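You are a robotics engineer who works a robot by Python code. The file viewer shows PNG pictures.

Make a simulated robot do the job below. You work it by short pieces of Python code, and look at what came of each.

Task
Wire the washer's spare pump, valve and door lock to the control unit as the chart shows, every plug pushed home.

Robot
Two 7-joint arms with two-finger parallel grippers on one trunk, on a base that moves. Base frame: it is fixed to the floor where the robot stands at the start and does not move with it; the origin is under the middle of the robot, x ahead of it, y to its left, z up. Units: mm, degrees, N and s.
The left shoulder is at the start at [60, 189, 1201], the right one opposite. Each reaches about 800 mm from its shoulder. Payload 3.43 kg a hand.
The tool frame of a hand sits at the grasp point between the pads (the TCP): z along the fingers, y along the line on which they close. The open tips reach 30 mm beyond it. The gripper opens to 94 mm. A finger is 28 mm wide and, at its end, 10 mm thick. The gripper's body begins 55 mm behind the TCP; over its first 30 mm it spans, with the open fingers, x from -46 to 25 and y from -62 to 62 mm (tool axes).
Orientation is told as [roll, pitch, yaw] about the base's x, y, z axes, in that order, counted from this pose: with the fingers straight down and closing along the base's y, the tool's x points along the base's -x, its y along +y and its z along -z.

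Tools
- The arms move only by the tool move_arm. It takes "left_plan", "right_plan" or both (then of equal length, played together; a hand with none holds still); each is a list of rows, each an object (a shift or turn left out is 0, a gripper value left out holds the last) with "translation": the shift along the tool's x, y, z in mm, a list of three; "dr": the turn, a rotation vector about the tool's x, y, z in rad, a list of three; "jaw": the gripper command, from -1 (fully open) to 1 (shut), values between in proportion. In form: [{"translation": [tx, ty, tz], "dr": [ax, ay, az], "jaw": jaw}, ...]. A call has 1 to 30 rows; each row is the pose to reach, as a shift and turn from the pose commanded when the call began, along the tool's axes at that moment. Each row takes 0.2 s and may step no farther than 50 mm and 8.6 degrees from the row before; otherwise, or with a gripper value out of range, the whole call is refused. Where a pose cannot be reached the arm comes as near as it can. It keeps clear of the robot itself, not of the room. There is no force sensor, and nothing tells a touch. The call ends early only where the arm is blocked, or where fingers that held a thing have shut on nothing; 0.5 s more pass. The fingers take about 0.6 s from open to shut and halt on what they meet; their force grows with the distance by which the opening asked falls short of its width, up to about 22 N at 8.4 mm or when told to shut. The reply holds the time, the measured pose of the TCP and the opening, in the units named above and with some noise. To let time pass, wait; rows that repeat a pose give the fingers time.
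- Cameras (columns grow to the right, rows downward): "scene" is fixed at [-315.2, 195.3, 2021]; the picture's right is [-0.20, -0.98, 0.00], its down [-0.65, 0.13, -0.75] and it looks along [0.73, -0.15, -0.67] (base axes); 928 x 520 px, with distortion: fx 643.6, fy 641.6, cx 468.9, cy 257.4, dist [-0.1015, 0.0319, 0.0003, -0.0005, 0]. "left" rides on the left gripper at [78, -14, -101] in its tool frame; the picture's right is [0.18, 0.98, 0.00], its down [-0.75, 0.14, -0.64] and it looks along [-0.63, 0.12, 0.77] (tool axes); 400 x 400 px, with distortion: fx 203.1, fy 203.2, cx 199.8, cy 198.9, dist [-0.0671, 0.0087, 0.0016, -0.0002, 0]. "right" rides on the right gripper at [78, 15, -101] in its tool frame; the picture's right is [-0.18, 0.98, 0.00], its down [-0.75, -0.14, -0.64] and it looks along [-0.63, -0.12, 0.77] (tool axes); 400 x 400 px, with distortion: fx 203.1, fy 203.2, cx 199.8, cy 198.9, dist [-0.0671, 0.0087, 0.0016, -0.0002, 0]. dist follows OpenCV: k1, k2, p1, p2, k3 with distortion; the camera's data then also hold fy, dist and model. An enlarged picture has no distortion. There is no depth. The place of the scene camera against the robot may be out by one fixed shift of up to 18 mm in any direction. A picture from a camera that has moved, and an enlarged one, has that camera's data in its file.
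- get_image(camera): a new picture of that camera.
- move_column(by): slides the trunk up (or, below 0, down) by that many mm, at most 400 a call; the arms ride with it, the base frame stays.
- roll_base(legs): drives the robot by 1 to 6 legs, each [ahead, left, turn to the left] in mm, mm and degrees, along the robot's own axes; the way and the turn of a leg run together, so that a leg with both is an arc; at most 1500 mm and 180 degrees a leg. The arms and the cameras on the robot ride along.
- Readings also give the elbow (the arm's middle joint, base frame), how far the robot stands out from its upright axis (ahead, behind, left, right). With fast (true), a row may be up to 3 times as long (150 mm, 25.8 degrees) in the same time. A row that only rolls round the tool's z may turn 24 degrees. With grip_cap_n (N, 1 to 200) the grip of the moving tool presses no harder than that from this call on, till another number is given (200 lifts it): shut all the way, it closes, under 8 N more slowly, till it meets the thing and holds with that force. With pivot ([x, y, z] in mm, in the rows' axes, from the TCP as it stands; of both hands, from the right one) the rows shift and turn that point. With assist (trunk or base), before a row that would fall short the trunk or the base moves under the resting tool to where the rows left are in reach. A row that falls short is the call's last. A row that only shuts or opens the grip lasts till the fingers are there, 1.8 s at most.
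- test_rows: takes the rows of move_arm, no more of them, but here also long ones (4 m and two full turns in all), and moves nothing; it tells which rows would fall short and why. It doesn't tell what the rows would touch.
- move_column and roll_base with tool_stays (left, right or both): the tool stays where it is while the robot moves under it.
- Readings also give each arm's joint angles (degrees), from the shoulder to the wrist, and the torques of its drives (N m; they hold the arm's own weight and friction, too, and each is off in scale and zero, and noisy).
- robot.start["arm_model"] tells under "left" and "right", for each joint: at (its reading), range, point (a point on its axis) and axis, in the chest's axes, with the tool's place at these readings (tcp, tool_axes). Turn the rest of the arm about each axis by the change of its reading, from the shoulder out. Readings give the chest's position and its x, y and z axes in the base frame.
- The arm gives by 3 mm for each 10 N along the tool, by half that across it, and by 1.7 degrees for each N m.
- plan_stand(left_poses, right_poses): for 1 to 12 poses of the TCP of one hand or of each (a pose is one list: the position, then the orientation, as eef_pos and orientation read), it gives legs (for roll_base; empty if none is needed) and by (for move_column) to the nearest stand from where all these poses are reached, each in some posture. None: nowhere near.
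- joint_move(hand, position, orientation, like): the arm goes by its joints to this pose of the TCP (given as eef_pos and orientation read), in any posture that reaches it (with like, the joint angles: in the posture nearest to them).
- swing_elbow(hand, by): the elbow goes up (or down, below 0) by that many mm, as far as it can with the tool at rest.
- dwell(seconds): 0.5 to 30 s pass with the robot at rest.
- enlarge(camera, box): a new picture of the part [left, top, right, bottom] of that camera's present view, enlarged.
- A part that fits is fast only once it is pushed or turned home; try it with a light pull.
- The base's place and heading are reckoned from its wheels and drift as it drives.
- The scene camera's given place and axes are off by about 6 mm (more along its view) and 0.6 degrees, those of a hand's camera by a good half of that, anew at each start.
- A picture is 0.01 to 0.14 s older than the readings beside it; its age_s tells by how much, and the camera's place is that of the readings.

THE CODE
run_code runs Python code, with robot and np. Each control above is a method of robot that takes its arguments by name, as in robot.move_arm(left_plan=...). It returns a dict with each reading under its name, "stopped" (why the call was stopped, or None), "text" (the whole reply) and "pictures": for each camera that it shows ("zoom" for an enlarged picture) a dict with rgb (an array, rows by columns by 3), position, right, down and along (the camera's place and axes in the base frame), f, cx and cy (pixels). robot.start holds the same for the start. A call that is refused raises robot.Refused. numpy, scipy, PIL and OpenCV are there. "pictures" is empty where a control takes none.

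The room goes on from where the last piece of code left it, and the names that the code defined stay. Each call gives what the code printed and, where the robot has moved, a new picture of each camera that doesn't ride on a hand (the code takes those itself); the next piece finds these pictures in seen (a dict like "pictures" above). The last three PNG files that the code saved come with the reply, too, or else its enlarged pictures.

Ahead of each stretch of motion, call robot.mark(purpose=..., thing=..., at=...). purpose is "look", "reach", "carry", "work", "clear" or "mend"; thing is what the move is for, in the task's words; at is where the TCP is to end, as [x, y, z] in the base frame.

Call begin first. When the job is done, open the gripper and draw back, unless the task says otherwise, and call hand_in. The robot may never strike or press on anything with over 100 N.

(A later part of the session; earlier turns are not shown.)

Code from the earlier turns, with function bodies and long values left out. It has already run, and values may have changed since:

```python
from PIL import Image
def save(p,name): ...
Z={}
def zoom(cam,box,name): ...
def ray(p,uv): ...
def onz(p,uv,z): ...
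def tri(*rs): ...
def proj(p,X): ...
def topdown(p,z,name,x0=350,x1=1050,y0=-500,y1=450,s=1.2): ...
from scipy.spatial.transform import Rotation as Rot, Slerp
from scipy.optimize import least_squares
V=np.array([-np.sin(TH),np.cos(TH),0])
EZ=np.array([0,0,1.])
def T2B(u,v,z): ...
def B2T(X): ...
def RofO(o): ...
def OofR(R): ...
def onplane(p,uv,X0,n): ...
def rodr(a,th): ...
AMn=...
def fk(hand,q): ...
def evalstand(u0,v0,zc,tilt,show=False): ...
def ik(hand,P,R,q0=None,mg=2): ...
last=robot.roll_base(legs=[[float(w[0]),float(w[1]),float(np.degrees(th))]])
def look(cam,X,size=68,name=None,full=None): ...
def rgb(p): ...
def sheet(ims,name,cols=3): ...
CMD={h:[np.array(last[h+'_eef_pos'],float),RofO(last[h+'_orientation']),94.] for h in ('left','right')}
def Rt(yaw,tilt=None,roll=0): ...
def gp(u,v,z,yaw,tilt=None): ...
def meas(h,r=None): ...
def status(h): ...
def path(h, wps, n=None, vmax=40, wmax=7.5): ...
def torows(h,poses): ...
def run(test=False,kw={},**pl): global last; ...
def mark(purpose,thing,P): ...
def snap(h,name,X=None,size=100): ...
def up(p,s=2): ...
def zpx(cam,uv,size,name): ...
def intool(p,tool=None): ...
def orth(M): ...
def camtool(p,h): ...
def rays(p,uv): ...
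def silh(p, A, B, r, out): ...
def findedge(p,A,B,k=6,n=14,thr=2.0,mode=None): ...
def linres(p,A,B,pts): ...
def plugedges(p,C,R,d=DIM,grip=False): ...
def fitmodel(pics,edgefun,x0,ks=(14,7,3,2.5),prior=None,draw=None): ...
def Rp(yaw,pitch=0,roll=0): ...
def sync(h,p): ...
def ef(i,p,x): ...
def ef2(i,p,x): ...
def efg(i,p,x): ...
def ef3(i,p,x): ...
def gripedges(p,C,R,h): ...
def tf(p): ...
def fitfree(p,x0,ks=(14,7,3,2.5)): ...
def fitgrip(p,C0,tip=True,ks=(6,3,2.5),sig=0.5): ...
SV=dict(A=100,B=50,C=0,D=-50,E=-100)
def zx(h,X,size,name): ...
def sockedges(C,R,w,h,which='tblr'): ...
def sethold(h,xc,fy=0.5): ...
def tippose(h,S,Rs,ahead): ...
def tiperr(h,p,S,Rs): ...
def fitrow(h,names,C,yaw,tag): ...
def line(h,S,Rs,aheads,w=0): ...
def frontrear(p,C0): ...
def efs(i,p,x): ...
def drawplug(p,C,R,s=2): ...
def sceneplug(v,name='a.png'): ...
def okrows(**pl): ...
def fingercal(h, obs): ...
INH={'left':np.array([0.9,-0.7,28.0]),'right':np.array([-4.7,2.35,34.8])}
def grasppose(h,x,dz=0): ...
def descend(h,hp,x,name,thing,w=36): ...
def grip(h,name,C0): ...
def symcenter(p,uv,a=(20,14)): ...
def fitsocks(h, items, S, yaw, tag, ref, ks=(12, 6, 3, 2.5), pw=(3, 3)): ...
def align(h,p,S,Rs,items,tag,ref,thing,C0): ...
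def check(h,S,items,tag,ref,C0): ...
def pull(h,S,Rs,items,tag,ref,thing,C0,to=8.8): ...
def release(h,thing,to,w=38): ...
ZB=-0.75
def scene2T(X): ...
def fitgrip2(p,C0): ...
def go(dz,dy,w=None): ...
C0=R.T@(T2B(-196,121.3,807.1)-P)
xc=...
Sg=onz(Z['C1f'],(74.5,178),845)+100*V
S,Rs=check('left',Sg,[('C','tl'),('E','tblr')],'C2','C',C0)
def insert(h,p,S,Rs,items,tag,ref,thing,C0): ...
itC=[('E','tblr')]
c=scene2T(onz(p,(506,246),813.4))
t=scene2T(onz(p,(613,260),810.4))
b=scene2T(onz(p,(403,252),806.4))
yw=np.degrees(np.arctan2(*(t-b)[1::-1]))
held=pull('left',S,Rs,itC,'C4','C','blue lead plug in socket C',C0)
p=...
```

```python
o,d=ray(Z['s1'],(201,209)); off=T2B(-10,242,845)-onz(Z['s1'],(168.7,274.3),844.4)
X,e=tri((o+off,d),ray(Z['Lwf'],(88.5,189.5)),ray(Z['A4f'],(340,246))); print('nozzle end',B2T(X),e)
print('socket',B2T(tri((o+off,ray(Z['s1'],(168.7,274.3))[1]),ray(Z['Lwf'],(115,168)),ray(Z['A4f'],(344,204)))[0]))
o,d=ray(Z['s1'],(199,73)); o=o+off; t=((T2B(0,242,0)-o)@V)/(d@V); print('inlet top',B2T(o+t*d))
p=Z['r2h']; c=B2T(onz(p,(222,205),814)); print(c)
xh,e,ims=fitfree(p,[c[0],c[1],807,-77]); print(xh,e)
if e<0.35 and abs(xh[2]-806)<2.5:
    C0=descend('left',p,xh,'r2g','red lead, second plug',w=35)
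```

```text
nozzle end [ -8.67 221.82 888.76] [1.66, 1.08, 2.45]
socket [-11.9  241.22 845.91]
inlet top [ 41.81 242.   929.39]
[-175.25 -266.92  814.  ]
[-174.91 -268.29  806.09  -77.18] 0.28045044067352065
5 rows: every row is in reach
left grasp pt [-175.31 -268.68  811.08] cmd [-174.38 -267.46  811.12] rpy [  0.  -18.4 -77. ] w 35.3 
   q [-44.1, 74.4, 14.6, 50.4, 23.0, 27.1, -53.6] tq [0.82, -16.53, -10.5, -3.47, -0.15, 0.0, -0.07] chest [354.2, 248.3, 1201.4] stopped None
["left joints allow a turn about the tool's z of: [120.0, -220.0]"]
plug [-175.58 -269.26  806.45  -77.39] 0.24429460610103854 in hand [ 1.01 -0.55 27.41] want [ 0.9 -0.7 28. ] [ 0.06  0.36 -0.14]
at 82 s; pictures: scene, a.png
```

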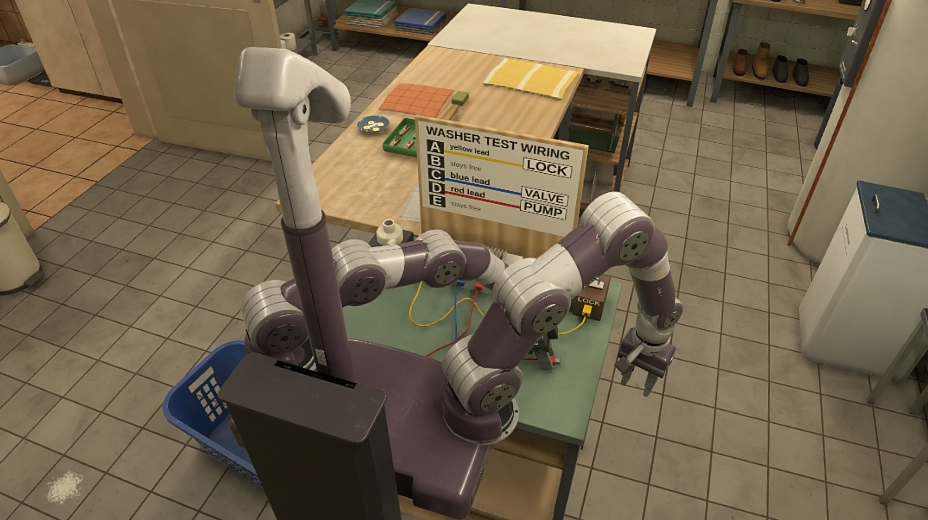

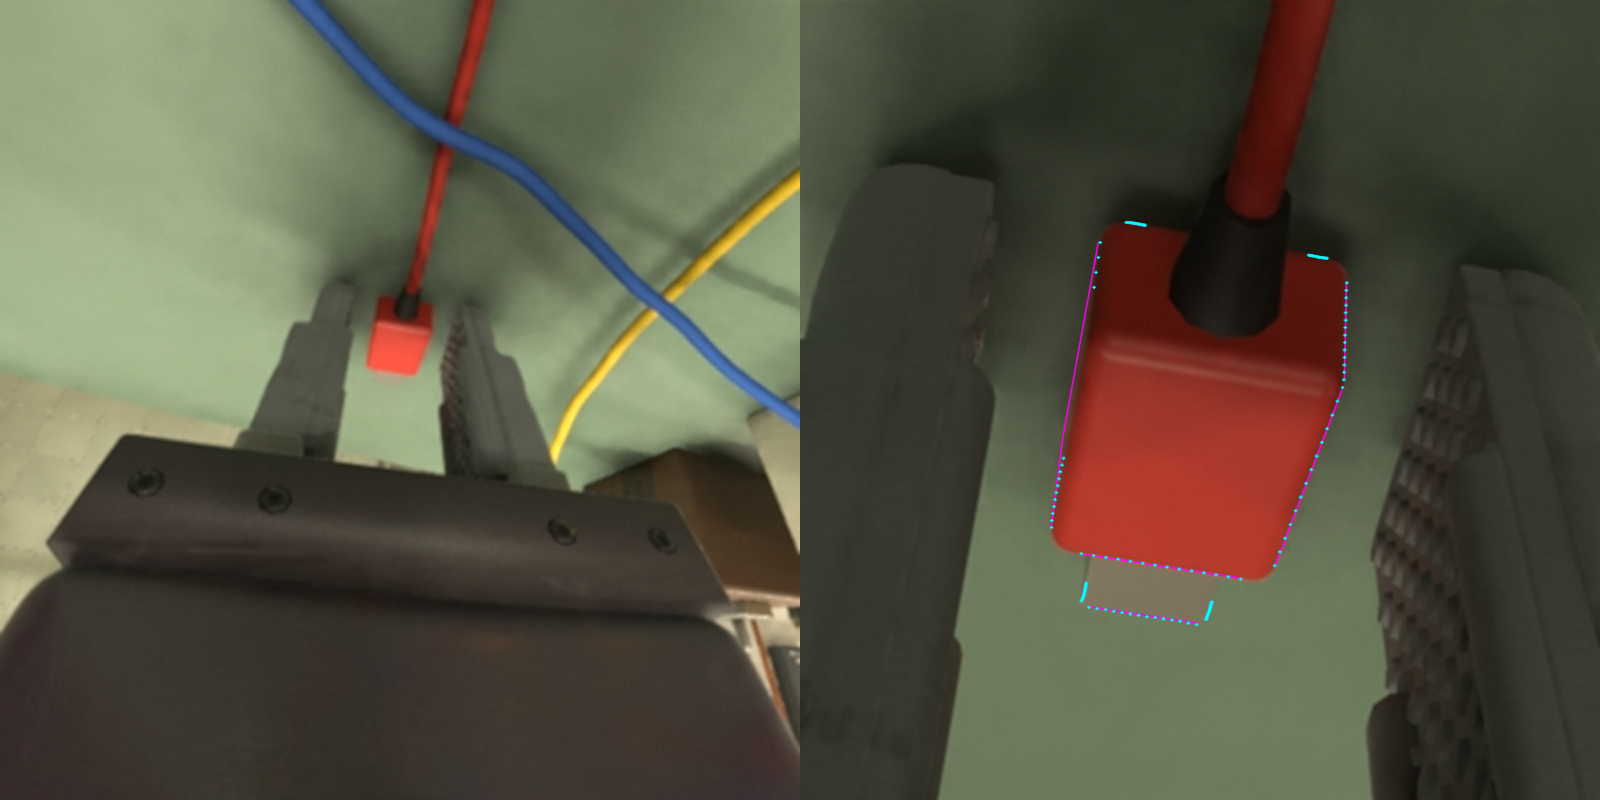

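```python
xc=grip('left','r2c',C0)
pl=path('left',[gp(-168,-262,845,-70),gp(-125,-150,885,-35),gp(-105,0,885,-12),gp(-98,120,882,-4)],vmax=30)
if 17.5<last['left_width']<20.5 and okrows(left=pl):
    mark('carry','red lead plug to PUMP socket',gp(-47,242.3,849.5,0.7)[0]); run(left=pl)
    f,p=snap('left','P0',CMD['left'][0]+CMD['left'][1]@(INH['left']-[6,0,3]),80)
    xc,e,ims=fitgrip2(p,C0); print(xc,e,frontrear(p,C0))
    sheet([up(f),ims[0]],'a.png',2)
    zoom('scene',[345,245,625,420],'ov4')
```

```text
left grasp pt [-175.72 -268.95  810.75] cmd [-174.38 -267.46  811.12] rpy [  0.  -18.2 -77.1] w 19.1 
   q [-44.1, 74.5, 14.5, 50.4, 22.8, 27.2, -53.4] tq [0.69, -16.67, -10.74, -3.51, -0.21, 0.06, -0.06] chest [354.2, 248.3, 1201.4] stopped None
["left joints allow a turn about the tool's z of: [120.0, -220.0]"]
grip [ 0.49 -0.64 27.39  0.34  0.23  0.63] 0.09478215602640652 [0.42 0.55]
20 rows: every row is in reach
left grasp pt [-101.71  119.81  882.65] cmd [-98. 120. 882.] rpy [ -0.1 -18.2  -4. ] w 19.2 
   q [-5.2, 51.4, 10.9, 99.8, -11.7, -0.3, 11.7] tq [0.82, -13.09, -8.81, -2.11, -0.4, -0.02, -0.02] chest [354.3, 247.3, 1205.7] stopped None
["left joints allow a turn about the tool's z of: [330.0, -330.0]"]
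[ 0.63 -0.57 27.16  0.    0.64  0.  ] 0.07340168897630829 [0.39 0.52]
ov4 (518, 928, 3) 1878.6 415.8 36.4
at 88 s; pictures: scene, a.png, ov4.png
```

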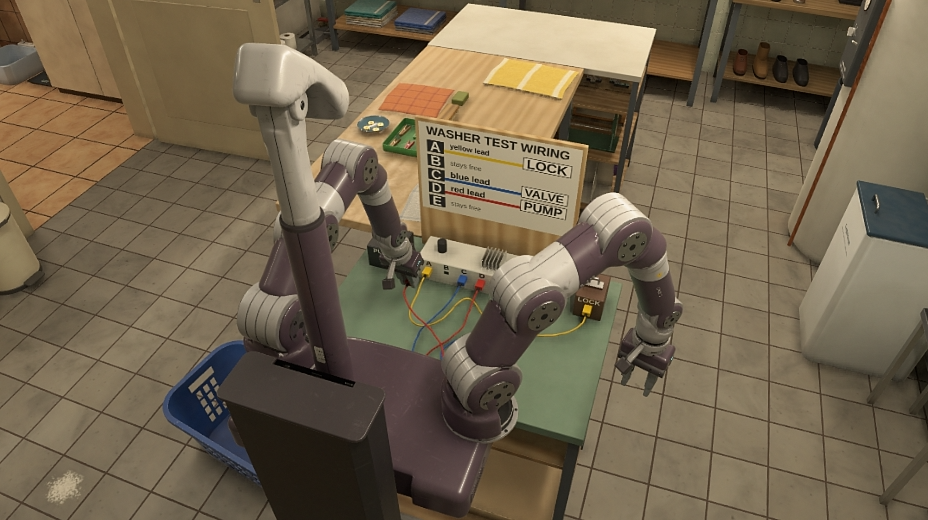

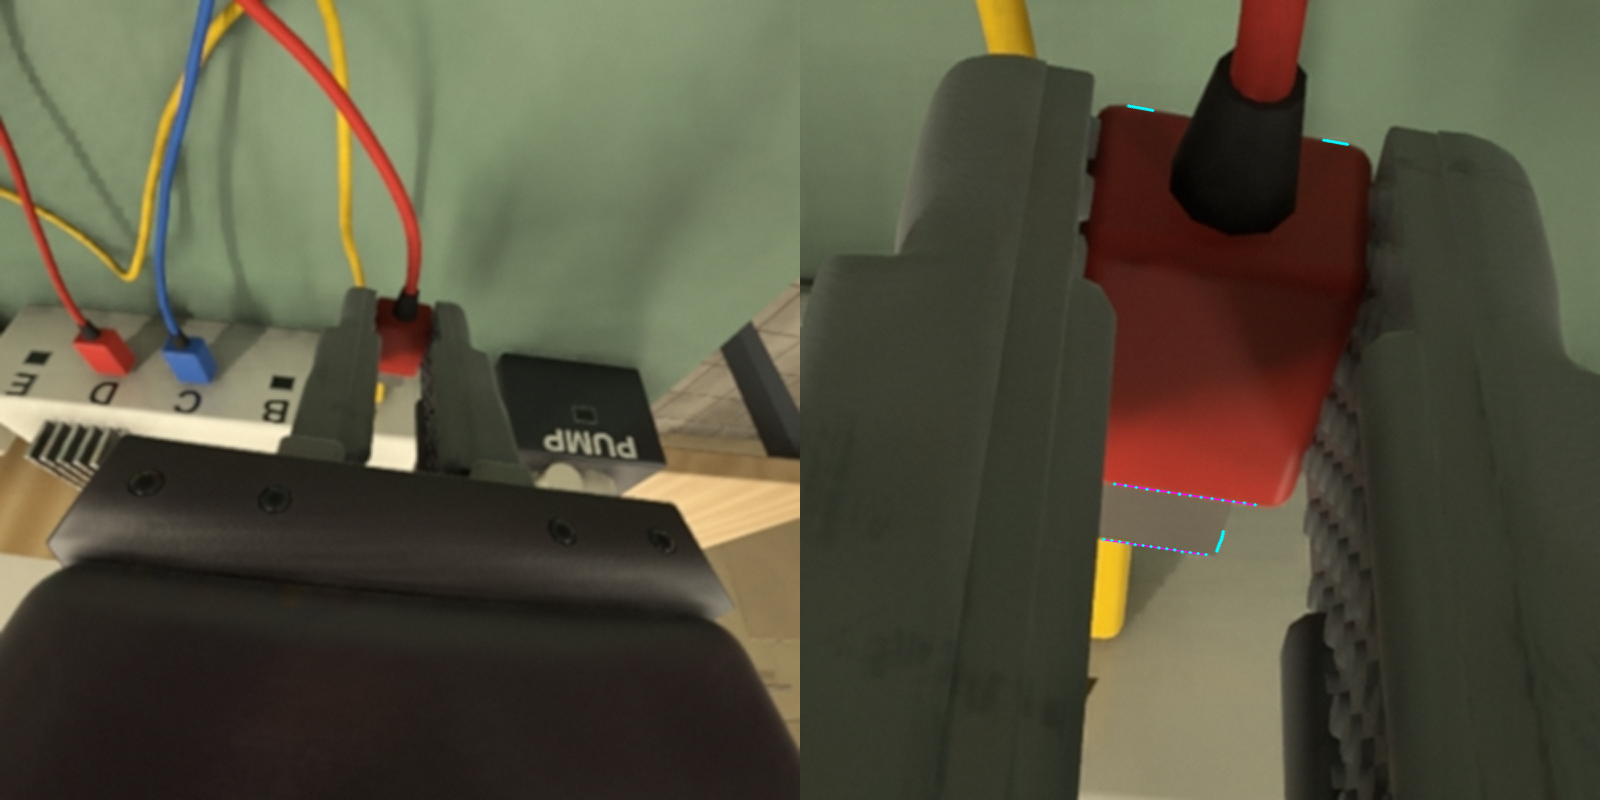

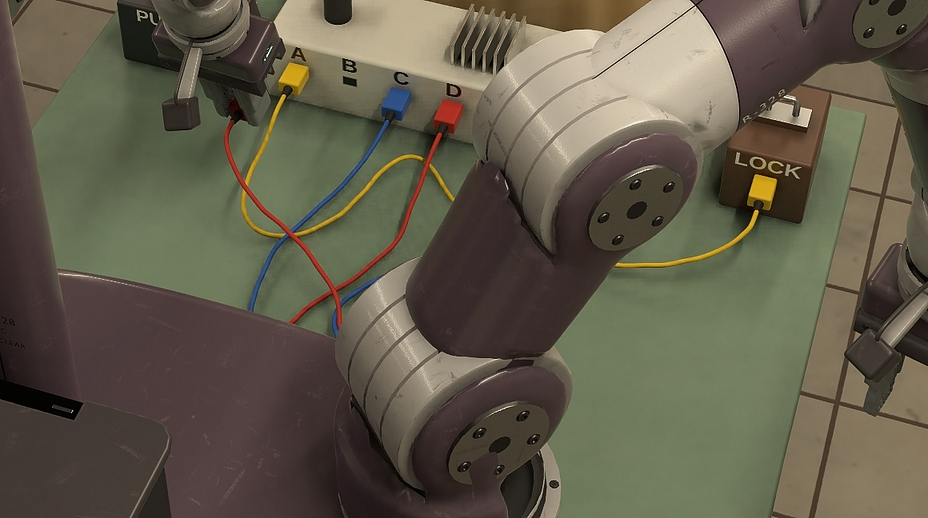

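```python
pl=path('left',[gp(-78,205,868,0),gp(-60,241,851,0.7),gp(-54,242.3,849.5,0.7),gp(-46,242.3,849.5,0.7)],n=10)
if okrows(left=pl):
    run(left=pl)
    f,p=snap('left','P1',CMD['left'][0]+CMD['left'][1]@(INH['left']-[6,0,3]),80)
    xc,e,ims=fitgrip2(p,C0); print(xc,e,frontrear(p,C0))
    sheet([up(f),ims[0]],'a.png',2)
    zoom('scene',[345,245,625,420],'ov5')
```

```text
10 rows: every row is in reach
left grasp pt [-48.01 242.41 850.05] cmd [-46.  242.3 849.5] rpy [ -0.  -18.2   1. ] w 19.2 
   q [9.9, 74.1, -13.4, 93.8, -157.0, -8.1, 147.6] tq [0.47, -15.38, -9.46, -2.39, -0.27, 0.6, -0.06] chest [354.6, 247.1, 1204.8] stopped None
["left joints allow a turn about the tool's z of: [320.0, -20.0]"]
[ 0.57 -0.6  27.04  0.    0.54  0.  ] 0.0932694575080939 [0.55 0.62]
ov5 (518, 928, 3) 1878.6 415.8 36.4
at 90 s; pictures: scene, a.png, ov5.png
```

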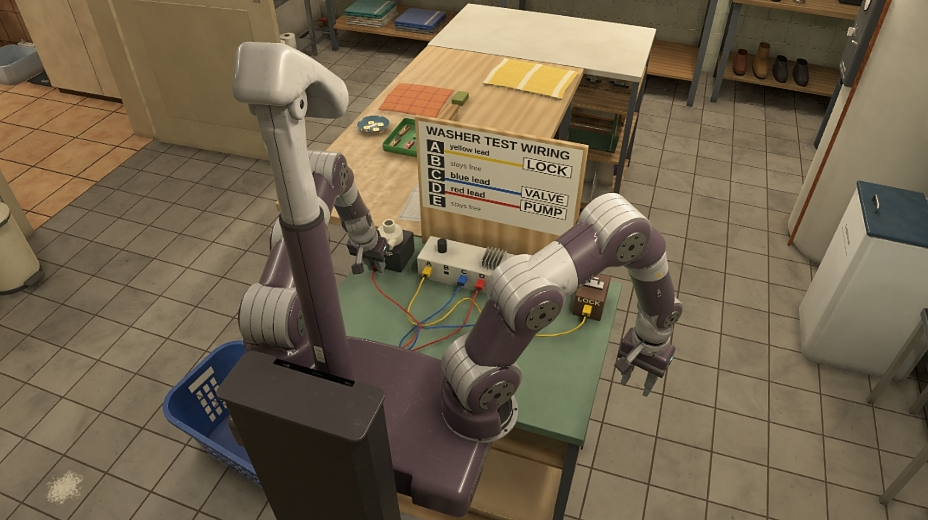

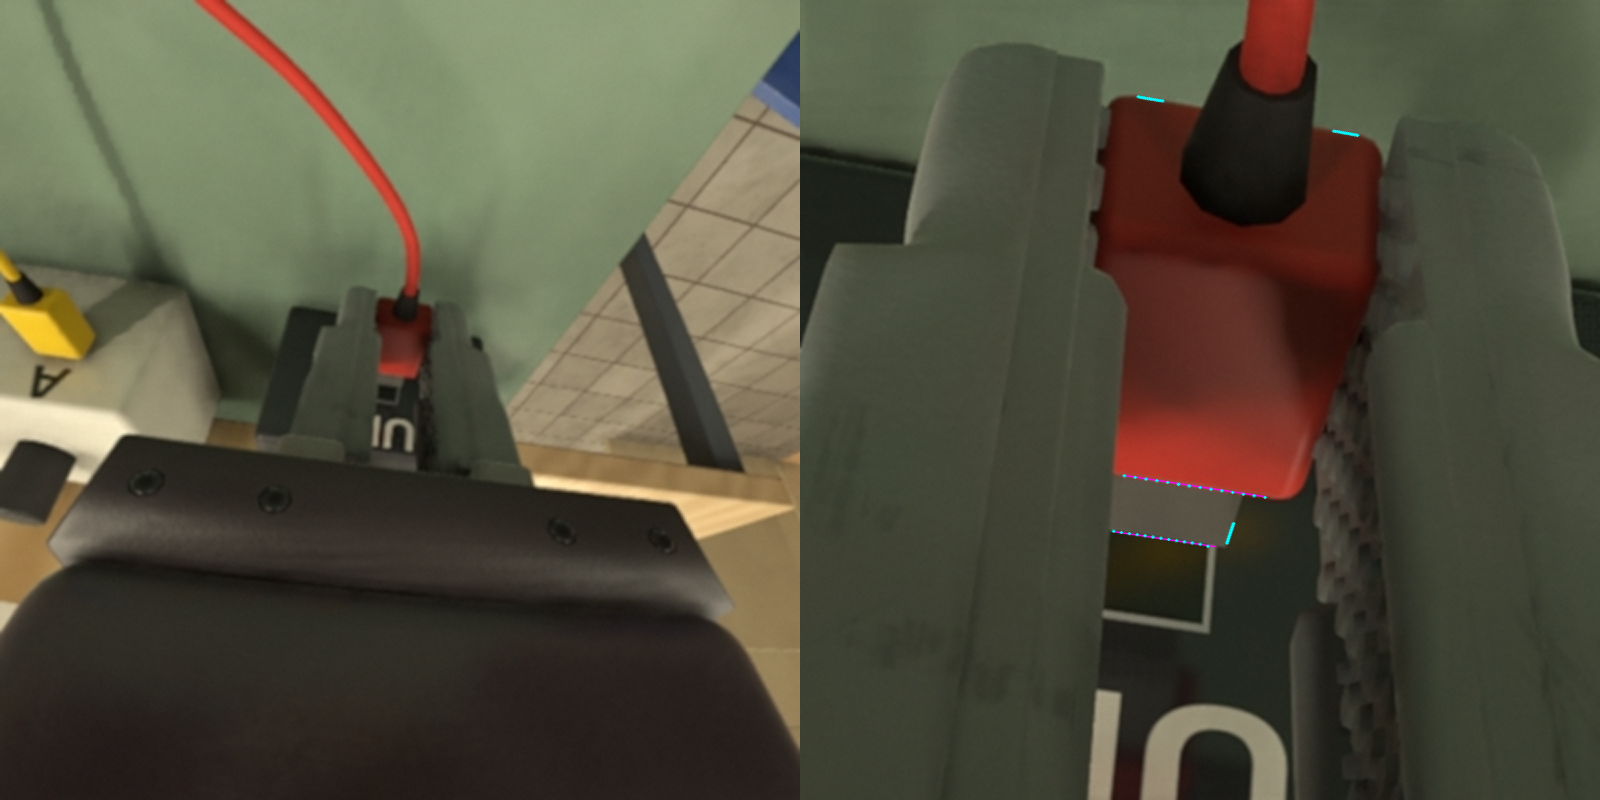

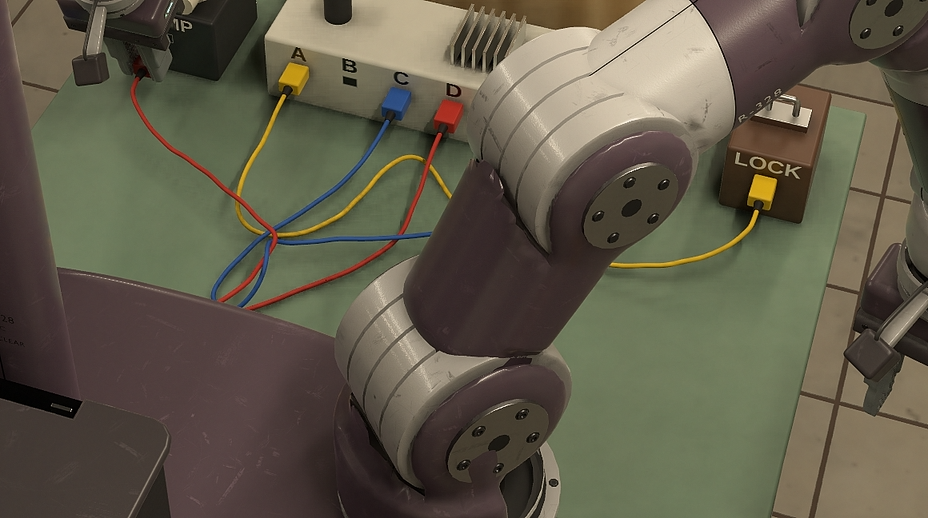

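```python
sethold('left',xc)
# PUMP socket: its rim here, the pump's face edges, and the seated plug in A give the depth
pk=zx('left',T2B(-11,242,845),68,'P1s'); pa=zx('left',T2B(-10,107,857),68,'P1a'); pb=zx('left',T2B(-10,193,805),68,'P1b')
sheet([up(pk,1.5),up(pa,1.5),up(pb,1.5)],'a.png',3)
Sg=T2B(-11.4,242,845); Rs=Rp(0.7,0,0.3); sync('left',Z['P1'])
okrows(left=line('left',Sg+ZB*EZ,Rs,[-7,-4,-1,2,6,10,14,17.5,20]))
def ikf(P,R,dz,q0):
    Rc=np.array(last['chest axes']).T; Pc=np.array(last['chest position'])+[0,0,dz]; m=AMn['left']
    lo=m['rg'][:,0].copy(); hi=m['rg'][:,1].copy(); lo[4]=-200
    def f(q):
        p,r,_=fk('left',q); return np.r_[p-Rc.T@(P-Pc),(r-Rc.T@R).ravel()*200,(q[2]+13)*1]
    return least_squares(f,q0,bounds=(lo,hi)).x
for dz in (-60,0,40,80):
    print(dz,[ikf(*tippose('left',Sg,Rs,a),dz,last['left_joint angles'])[4:6].round(1) for a in (-10,0,13,20)])
```

```text
9 rows: left hand would fall short: row 8, 9 (row 8: joint 5 at its end (1 is at the shoulder); short by 5.0 mm and 0.0 degrees; another posture of the arm reaches the last pose; with assist the robot looks for a place from which the rows are in reach)
-60 [array([-165.3,  -12.2]), array([-167.5,  -14.1]), array([-169.7,  -16.6]), array([-170.7,  -18. ])]
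0 [array([-156.9,   -7.8]), array([-162.1,   -9.8]), array([-166.4,  -12.5]), array([-168.,  -14.])]
40 [array([-149.6,   -6.1]), array([-158.,   -8.]), array([-164.3,  -10.8]), array([-166.5,  -12.4])]
80 [array([-144.1,   -5.2]), array([-155.5,   -7.2]), array([-163.3,  -10.2]), array([-166. ,  -11.9])]
at 90 s; pictures: scene, a.png
```

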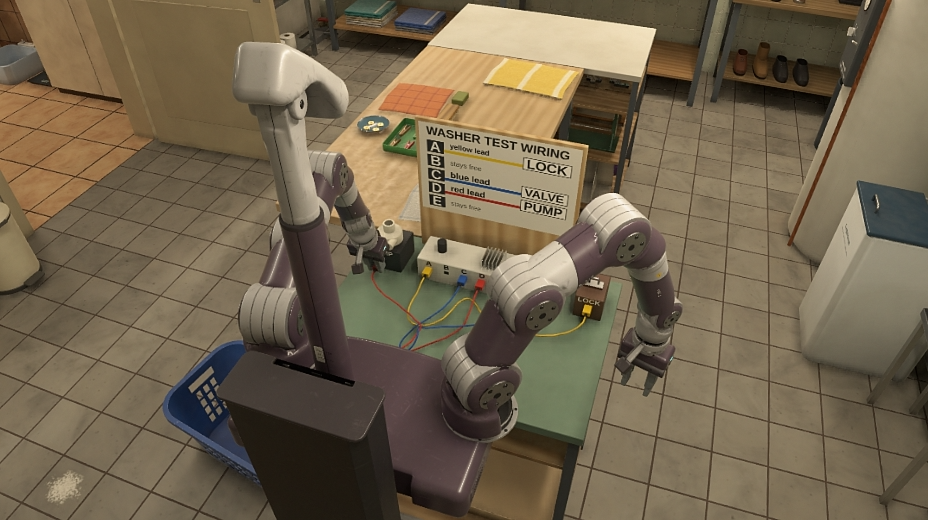

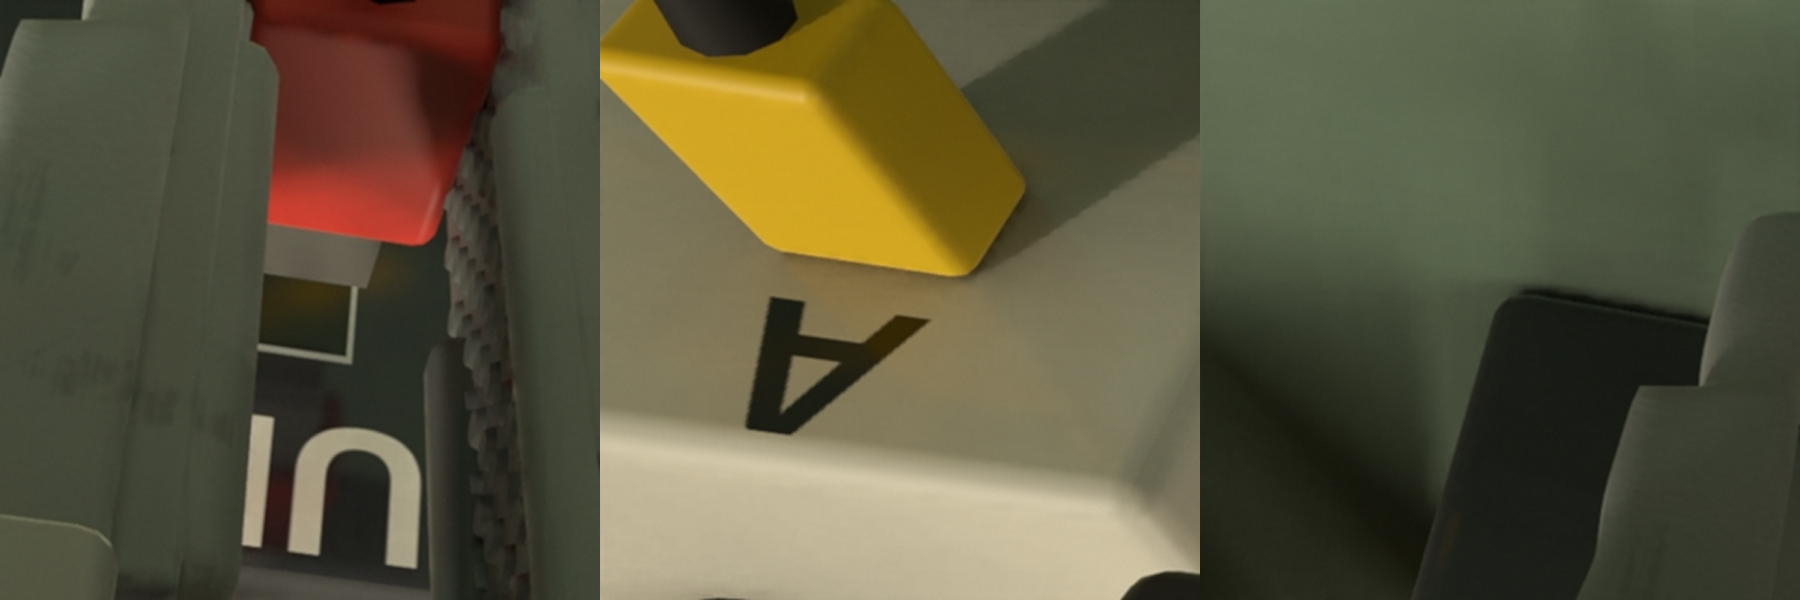

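```python
# letter A's corners relative to socket A, from the earlier picture at A
Ra=Rp(0.83,0,0.58); Sa=T2B(-8.31,6.58,845.78)+Ra[:,1]*100
LA=[Ra.T@(onplane(Z['A5'],(np.array(uv)-.5)/2,Sa,Ra[:,0])-Sa) for uv in [(449,627),(376,782)]]; print(LA)
def fitpump(pk,pa,uvs,Sg,which='tl'):
    def efs(i,p,x):
        R=Rp(x[3],0,x[4]); C=T2B(*x[:3]); E=[]
        for a,b in [((-2,4.48),(5.5,4.48)),((6.49,3.6),(6.49,-1.0))]: E.append((C+R@np.array([0,*a]),C+R@np.array([0,*b]),1))
        return E
    def pr(x):
        R=Rp(x[3],0,x[4]); A_=T2B(*x[:3])+R[:,1]*(100-SV['PUMP'])
        return np.r_[(x[3]-0.75)*.6,(x[4]-.35)*.6,np.concatenate([proj(pa,A_+R@l)[0]-uv for l,uv in zip(LA,uvs)])]
    x0=least_squares(lambda x:np.r_[pr(x),proj(pk,T2B(*x[:3])+Rp(x[3],0,x[4])@np.array([0,6.49,4.48]))[0]-np.array([346,356])/1.5],[*B2T(Sg),.7,.3]).x
    return fitmodel([pk],efs,x0,ks=(4,2.5),prior=pr)
x,e,ims=fitpump(pk,pa,[np.array((332,319))/1.5,np.array((191,435))/1.5],Sg); print(x,e)
S=T2B(*x[:3]); Rs=Rp(x[3],0,x[4]); print(tiperr('left',Z['P1'],S,Rs))
sheet(ims+[drawplug(pa,S+Rs@np.array([-13.8,100-SV['PUMP'],0]),Rs)],'a.png',2)
def Rroll(r,yw=0,pt=0): return Rs@Rot.from_rotvec(np.radians([r,pt,yw])).as_matrix()
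for r in (-1.5,1.5):
    print(r,[ikf(*tippose('left',S,Rroll(r),a),0,last['left_joint angles'])[4:6].round(1) for a in (-10,0,13,20)])
```

```text
[array([-0.  ,  7.49, 11.85]), array([-0.  ,  2.6 , 26.39])]
[-11.03 240.91 846.02   0.73   0.34] 0.022323269009364356
(array([-10.8 ,   0.4 ,  -0.04]), array([-0.29,  0.3 ,  0.17]))
-1.5 [array([-149.4,   -9.1]), array([-155.3,  -10.9]), array([-160.5,  -13.4]), array([-162.7,  -14.9])]
1.5 [array([-168.8,   -7. ]), array([-171.8,   -9. ]), array([-174.1,  -11.8]), array([-175. ,  -13.3])]
at 90 s; pictures: a.png
```

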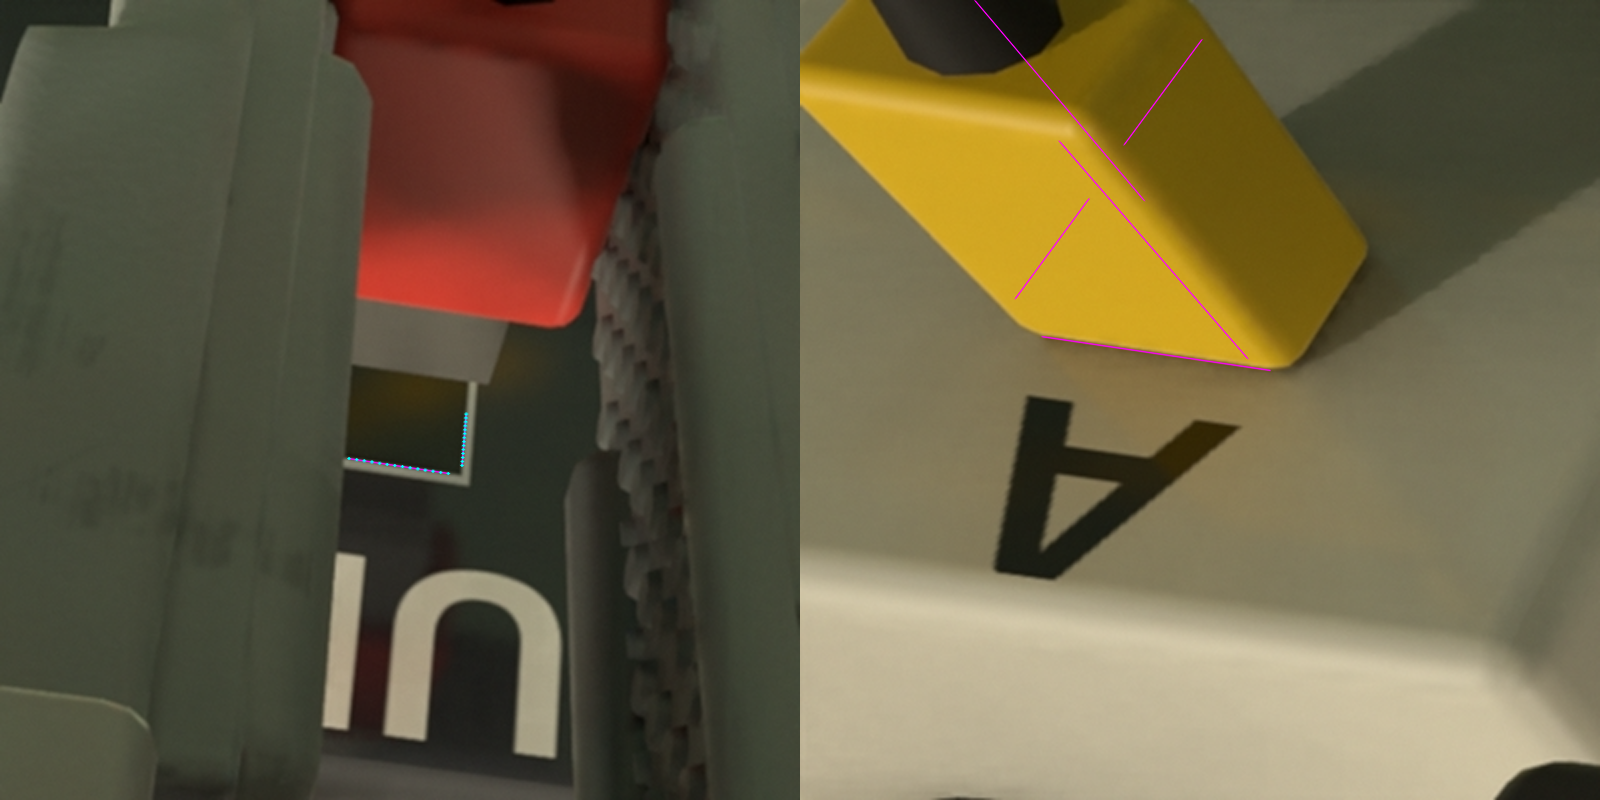

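```python
S0=S-0.55*EZ
def lineP(aheads,w=0): return [(*tippose('left',S0,Rroll(np.interp(a,[-10,0,13,20],[-0.4,-0.8,-1.2,-1.6]),-0.3,-0.3),a),w) for a in aheads]
def checkP(tag):
    f,p=snap('left',tag,meas('left')[0]+meas('left')[1]@(INH['left']-[6,0,3]),80)
    print(tag,'tip by readings',tiperr('left',p,S,Rs),'slip',frontrear(p,C0))
    sheet([up(f),up(p)],'a.png',2); sceneplug(SV['PUMP'],'b.png')
if okrows(left=lineP([-7.5,-4,-1,2,6,10,14,17.5,20])):
    mark('work','red lead plug into PUMP socket',tippose('left',S0,Rs,13)[0])
    run(left=lineP([-7.5,-4,-1,2,6])); checkP('P2')
```

```text
9 rows: every row is in reach
left grasp pt [-35.01 243.17 849.4 ] cmd [-31.8  241.4  849.36] rpy [ -0.6 -18.6   0.7] w 19.2 
   q [10.1, 76.2, -14.0, 89.3, -157.8, -11.2, 148.1] tq [1.45, -16.39, -11.23, -4.46, -0.27, 1.31, -0.02] chest [354.3, 248.8, 1206.0] stopped None
["left joints allow a turn about the tool's z of: [320.0, -20.0]"]
P2 tip by readings (array([ 4.52,  0.62, -0.97]), array([-1.17, -0.1 , -0.35])) slip [0.54 0.63]
at 91 s; pictures: scene, a.png, b.png
```

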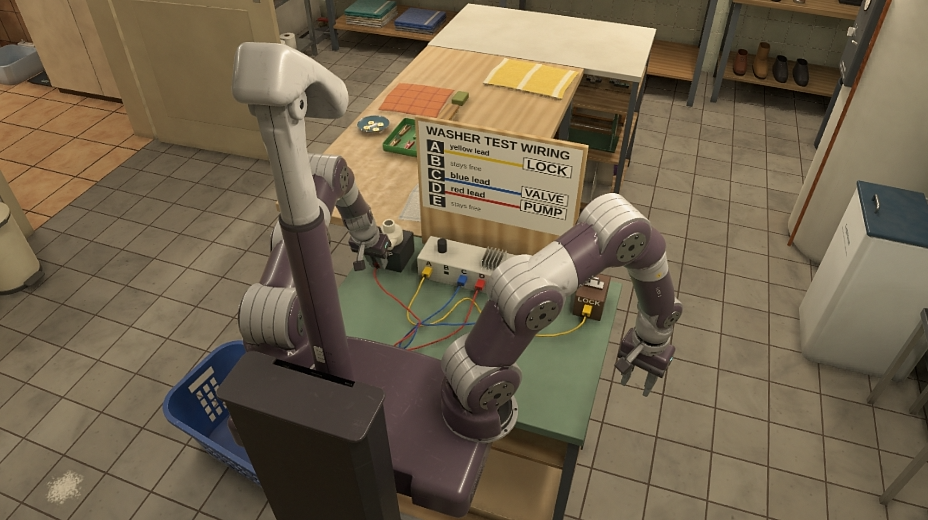

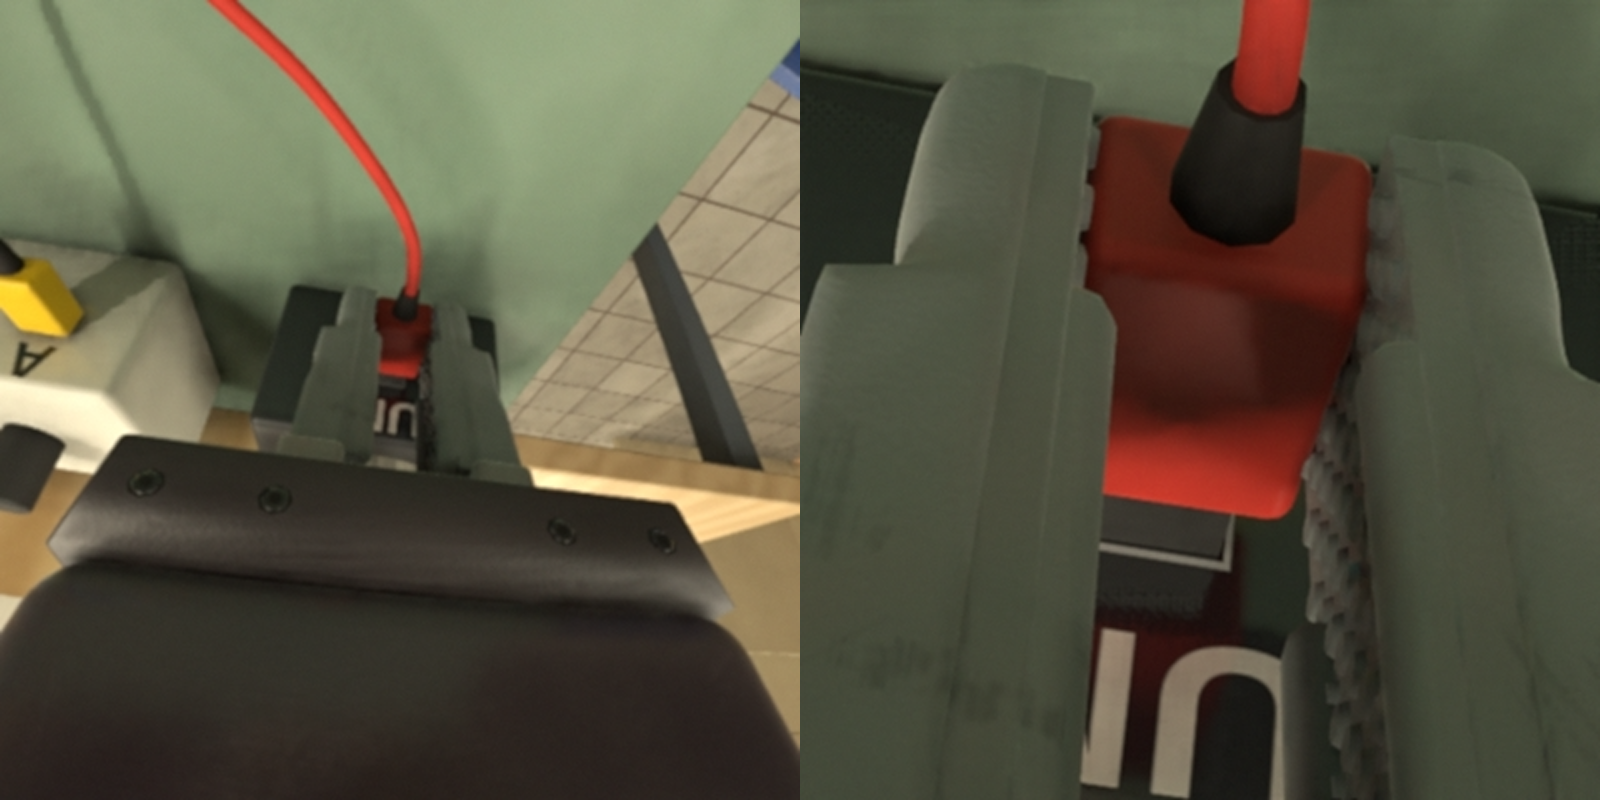

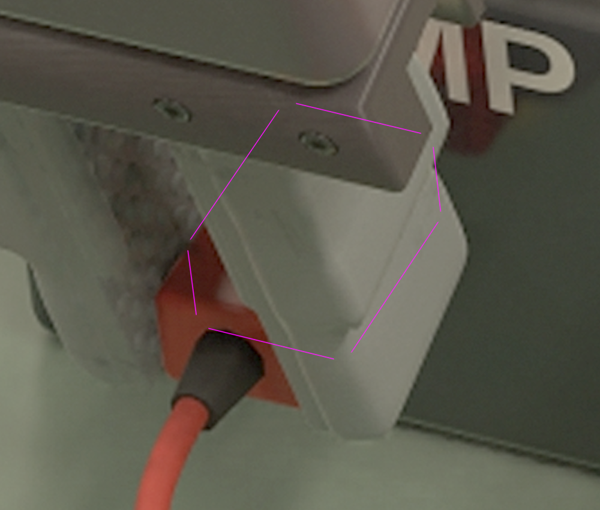

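```python
pl=lineP([10,14,17.5,20])
if okrows(left=pl):
    run(left=pl); checkP('P3')
```

```text
4 rows: every row is in reach
left grasp pt [-24.74 243.24 849.24] cmd [-17.8  241.55 849.43] rpy [ -1.7 -18.    1. ] w 19.2 
   q [10.0, 78.1, -14.6, 85.0, -160.7, -14.7, 151.4] tq [-0.13, -18.75, -14.26, -8.14, 0.02, 2.99, -0.07] chest [351.1, 249.6, 1205.4] stopped None
["left joints allow a turn about the tool's z of: [320.0, -20.0]"]
P3 tip by readings (array([13.99,  0.98, -0.89]), array([-1.83,  0.35, -0.43])) slip [0.53 0.48]
at 92 s; pictures: scene, a.png, b.png
```

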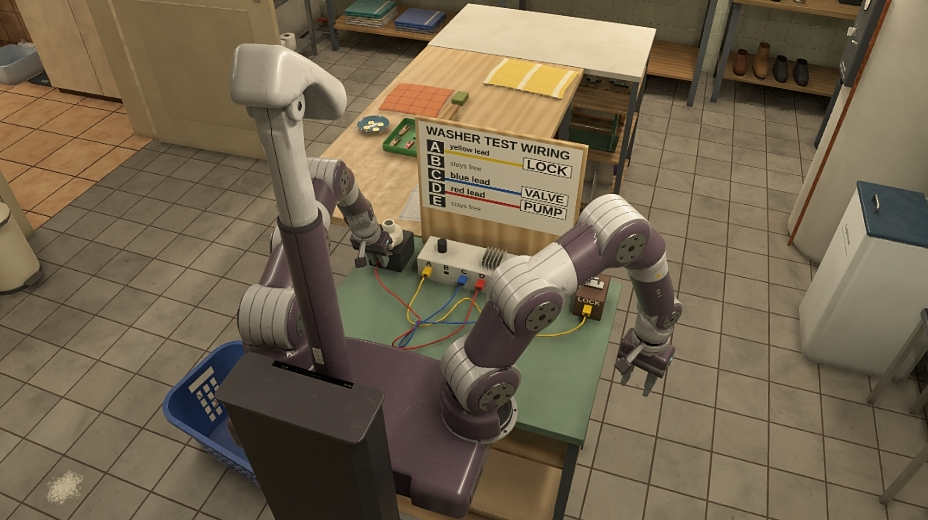

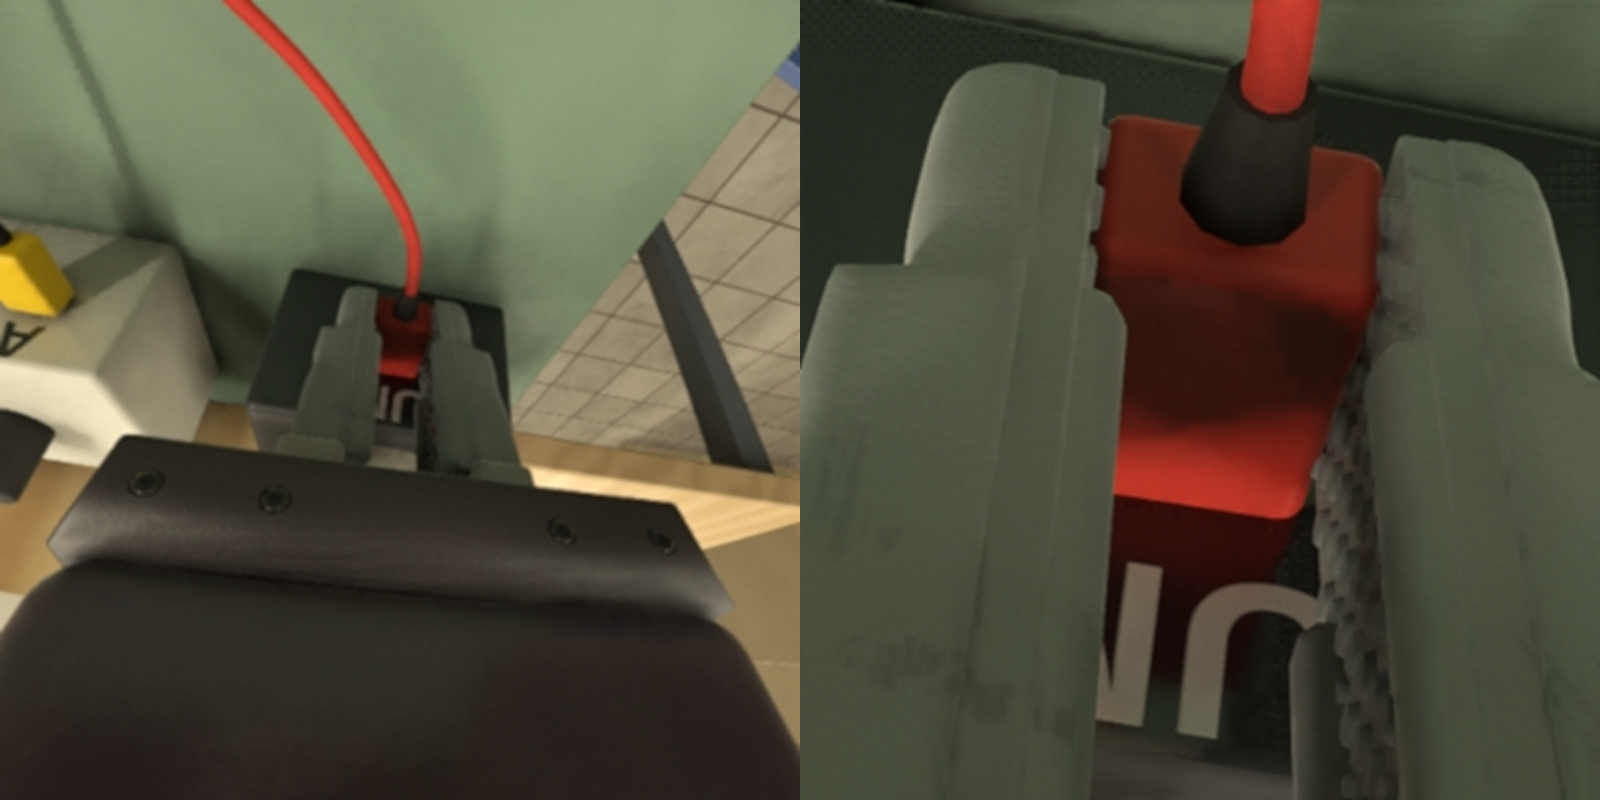

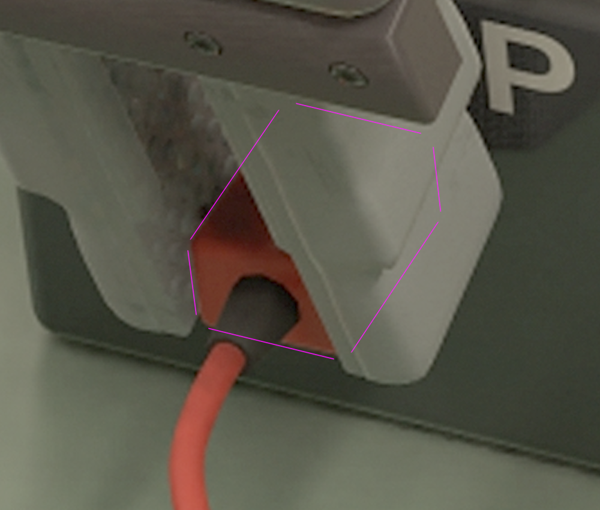

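```python
mark('work','red lead plug in PUMP socket, light pull',tippose('left',S0,Rs,13)[0])
run(left=lineP([14.5,10.5,9])); checkP('P4')
keep=CMD['left'][2]; CMD['left'][2]=45
plw=path('left',[(*gp(-52,244,888,-4,19),55),(*gp(-200,215,950,-48,28),94)]); CMD['left'][2]=keep
okrows(left=plw)
q=np.array(last['left_joint angles'])
for P,R,w in plw: q=ikf(P,R,0,q); print(q.round(0))
```

```text
left grasp pt [-24.98 241.5  847.55] cmd [-28.8  241.43 849.38] rpy [ -0.7 -19.    0.6] w 19.2 
   q [10.0, 76.7, -13.9, 87.6, -158.5, -11.7, 148.9] tq [2.16, -14.79, -8.29, -0.78, -0.26, -0.29, -0.07] chest [356.9, 247.4, 1205.4] stopped None
["left joints allow a turn about the tool's z of: [320.0, -20.0]"]
P4 tip by readings (array([13.4 ,  0.96, -1.51]), array([-1.04, -0.56, -0.44])) slip [0.53 0.47]
10 rows: every row is in reach
[  10.   74.  -13.   90. -157.  -11.  147.]
[  11.   70.  -13.   95. -153.  -11.  140.]
[  12.   65.  -13.  102. -139.  -10.  121.]
[  13.   61.  -13.  108. -121.  -10.   96.]
[  15.   58.  -13.  115. -105.  -12.   73.]
[ 17.  55. -13. 120. -95. -15.  54.]
[ 20.  52. -13. 126. -91. -19.  40.]
[ 22.  51. -13. 130. -91. -23.  29.]
[ 24.  50. -13. 132. -92. -26.  23.]
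[ 24.  50. -13. 133. -93. -27.  21.]
at 93 s; pictures: scene, a.png, b.png
```

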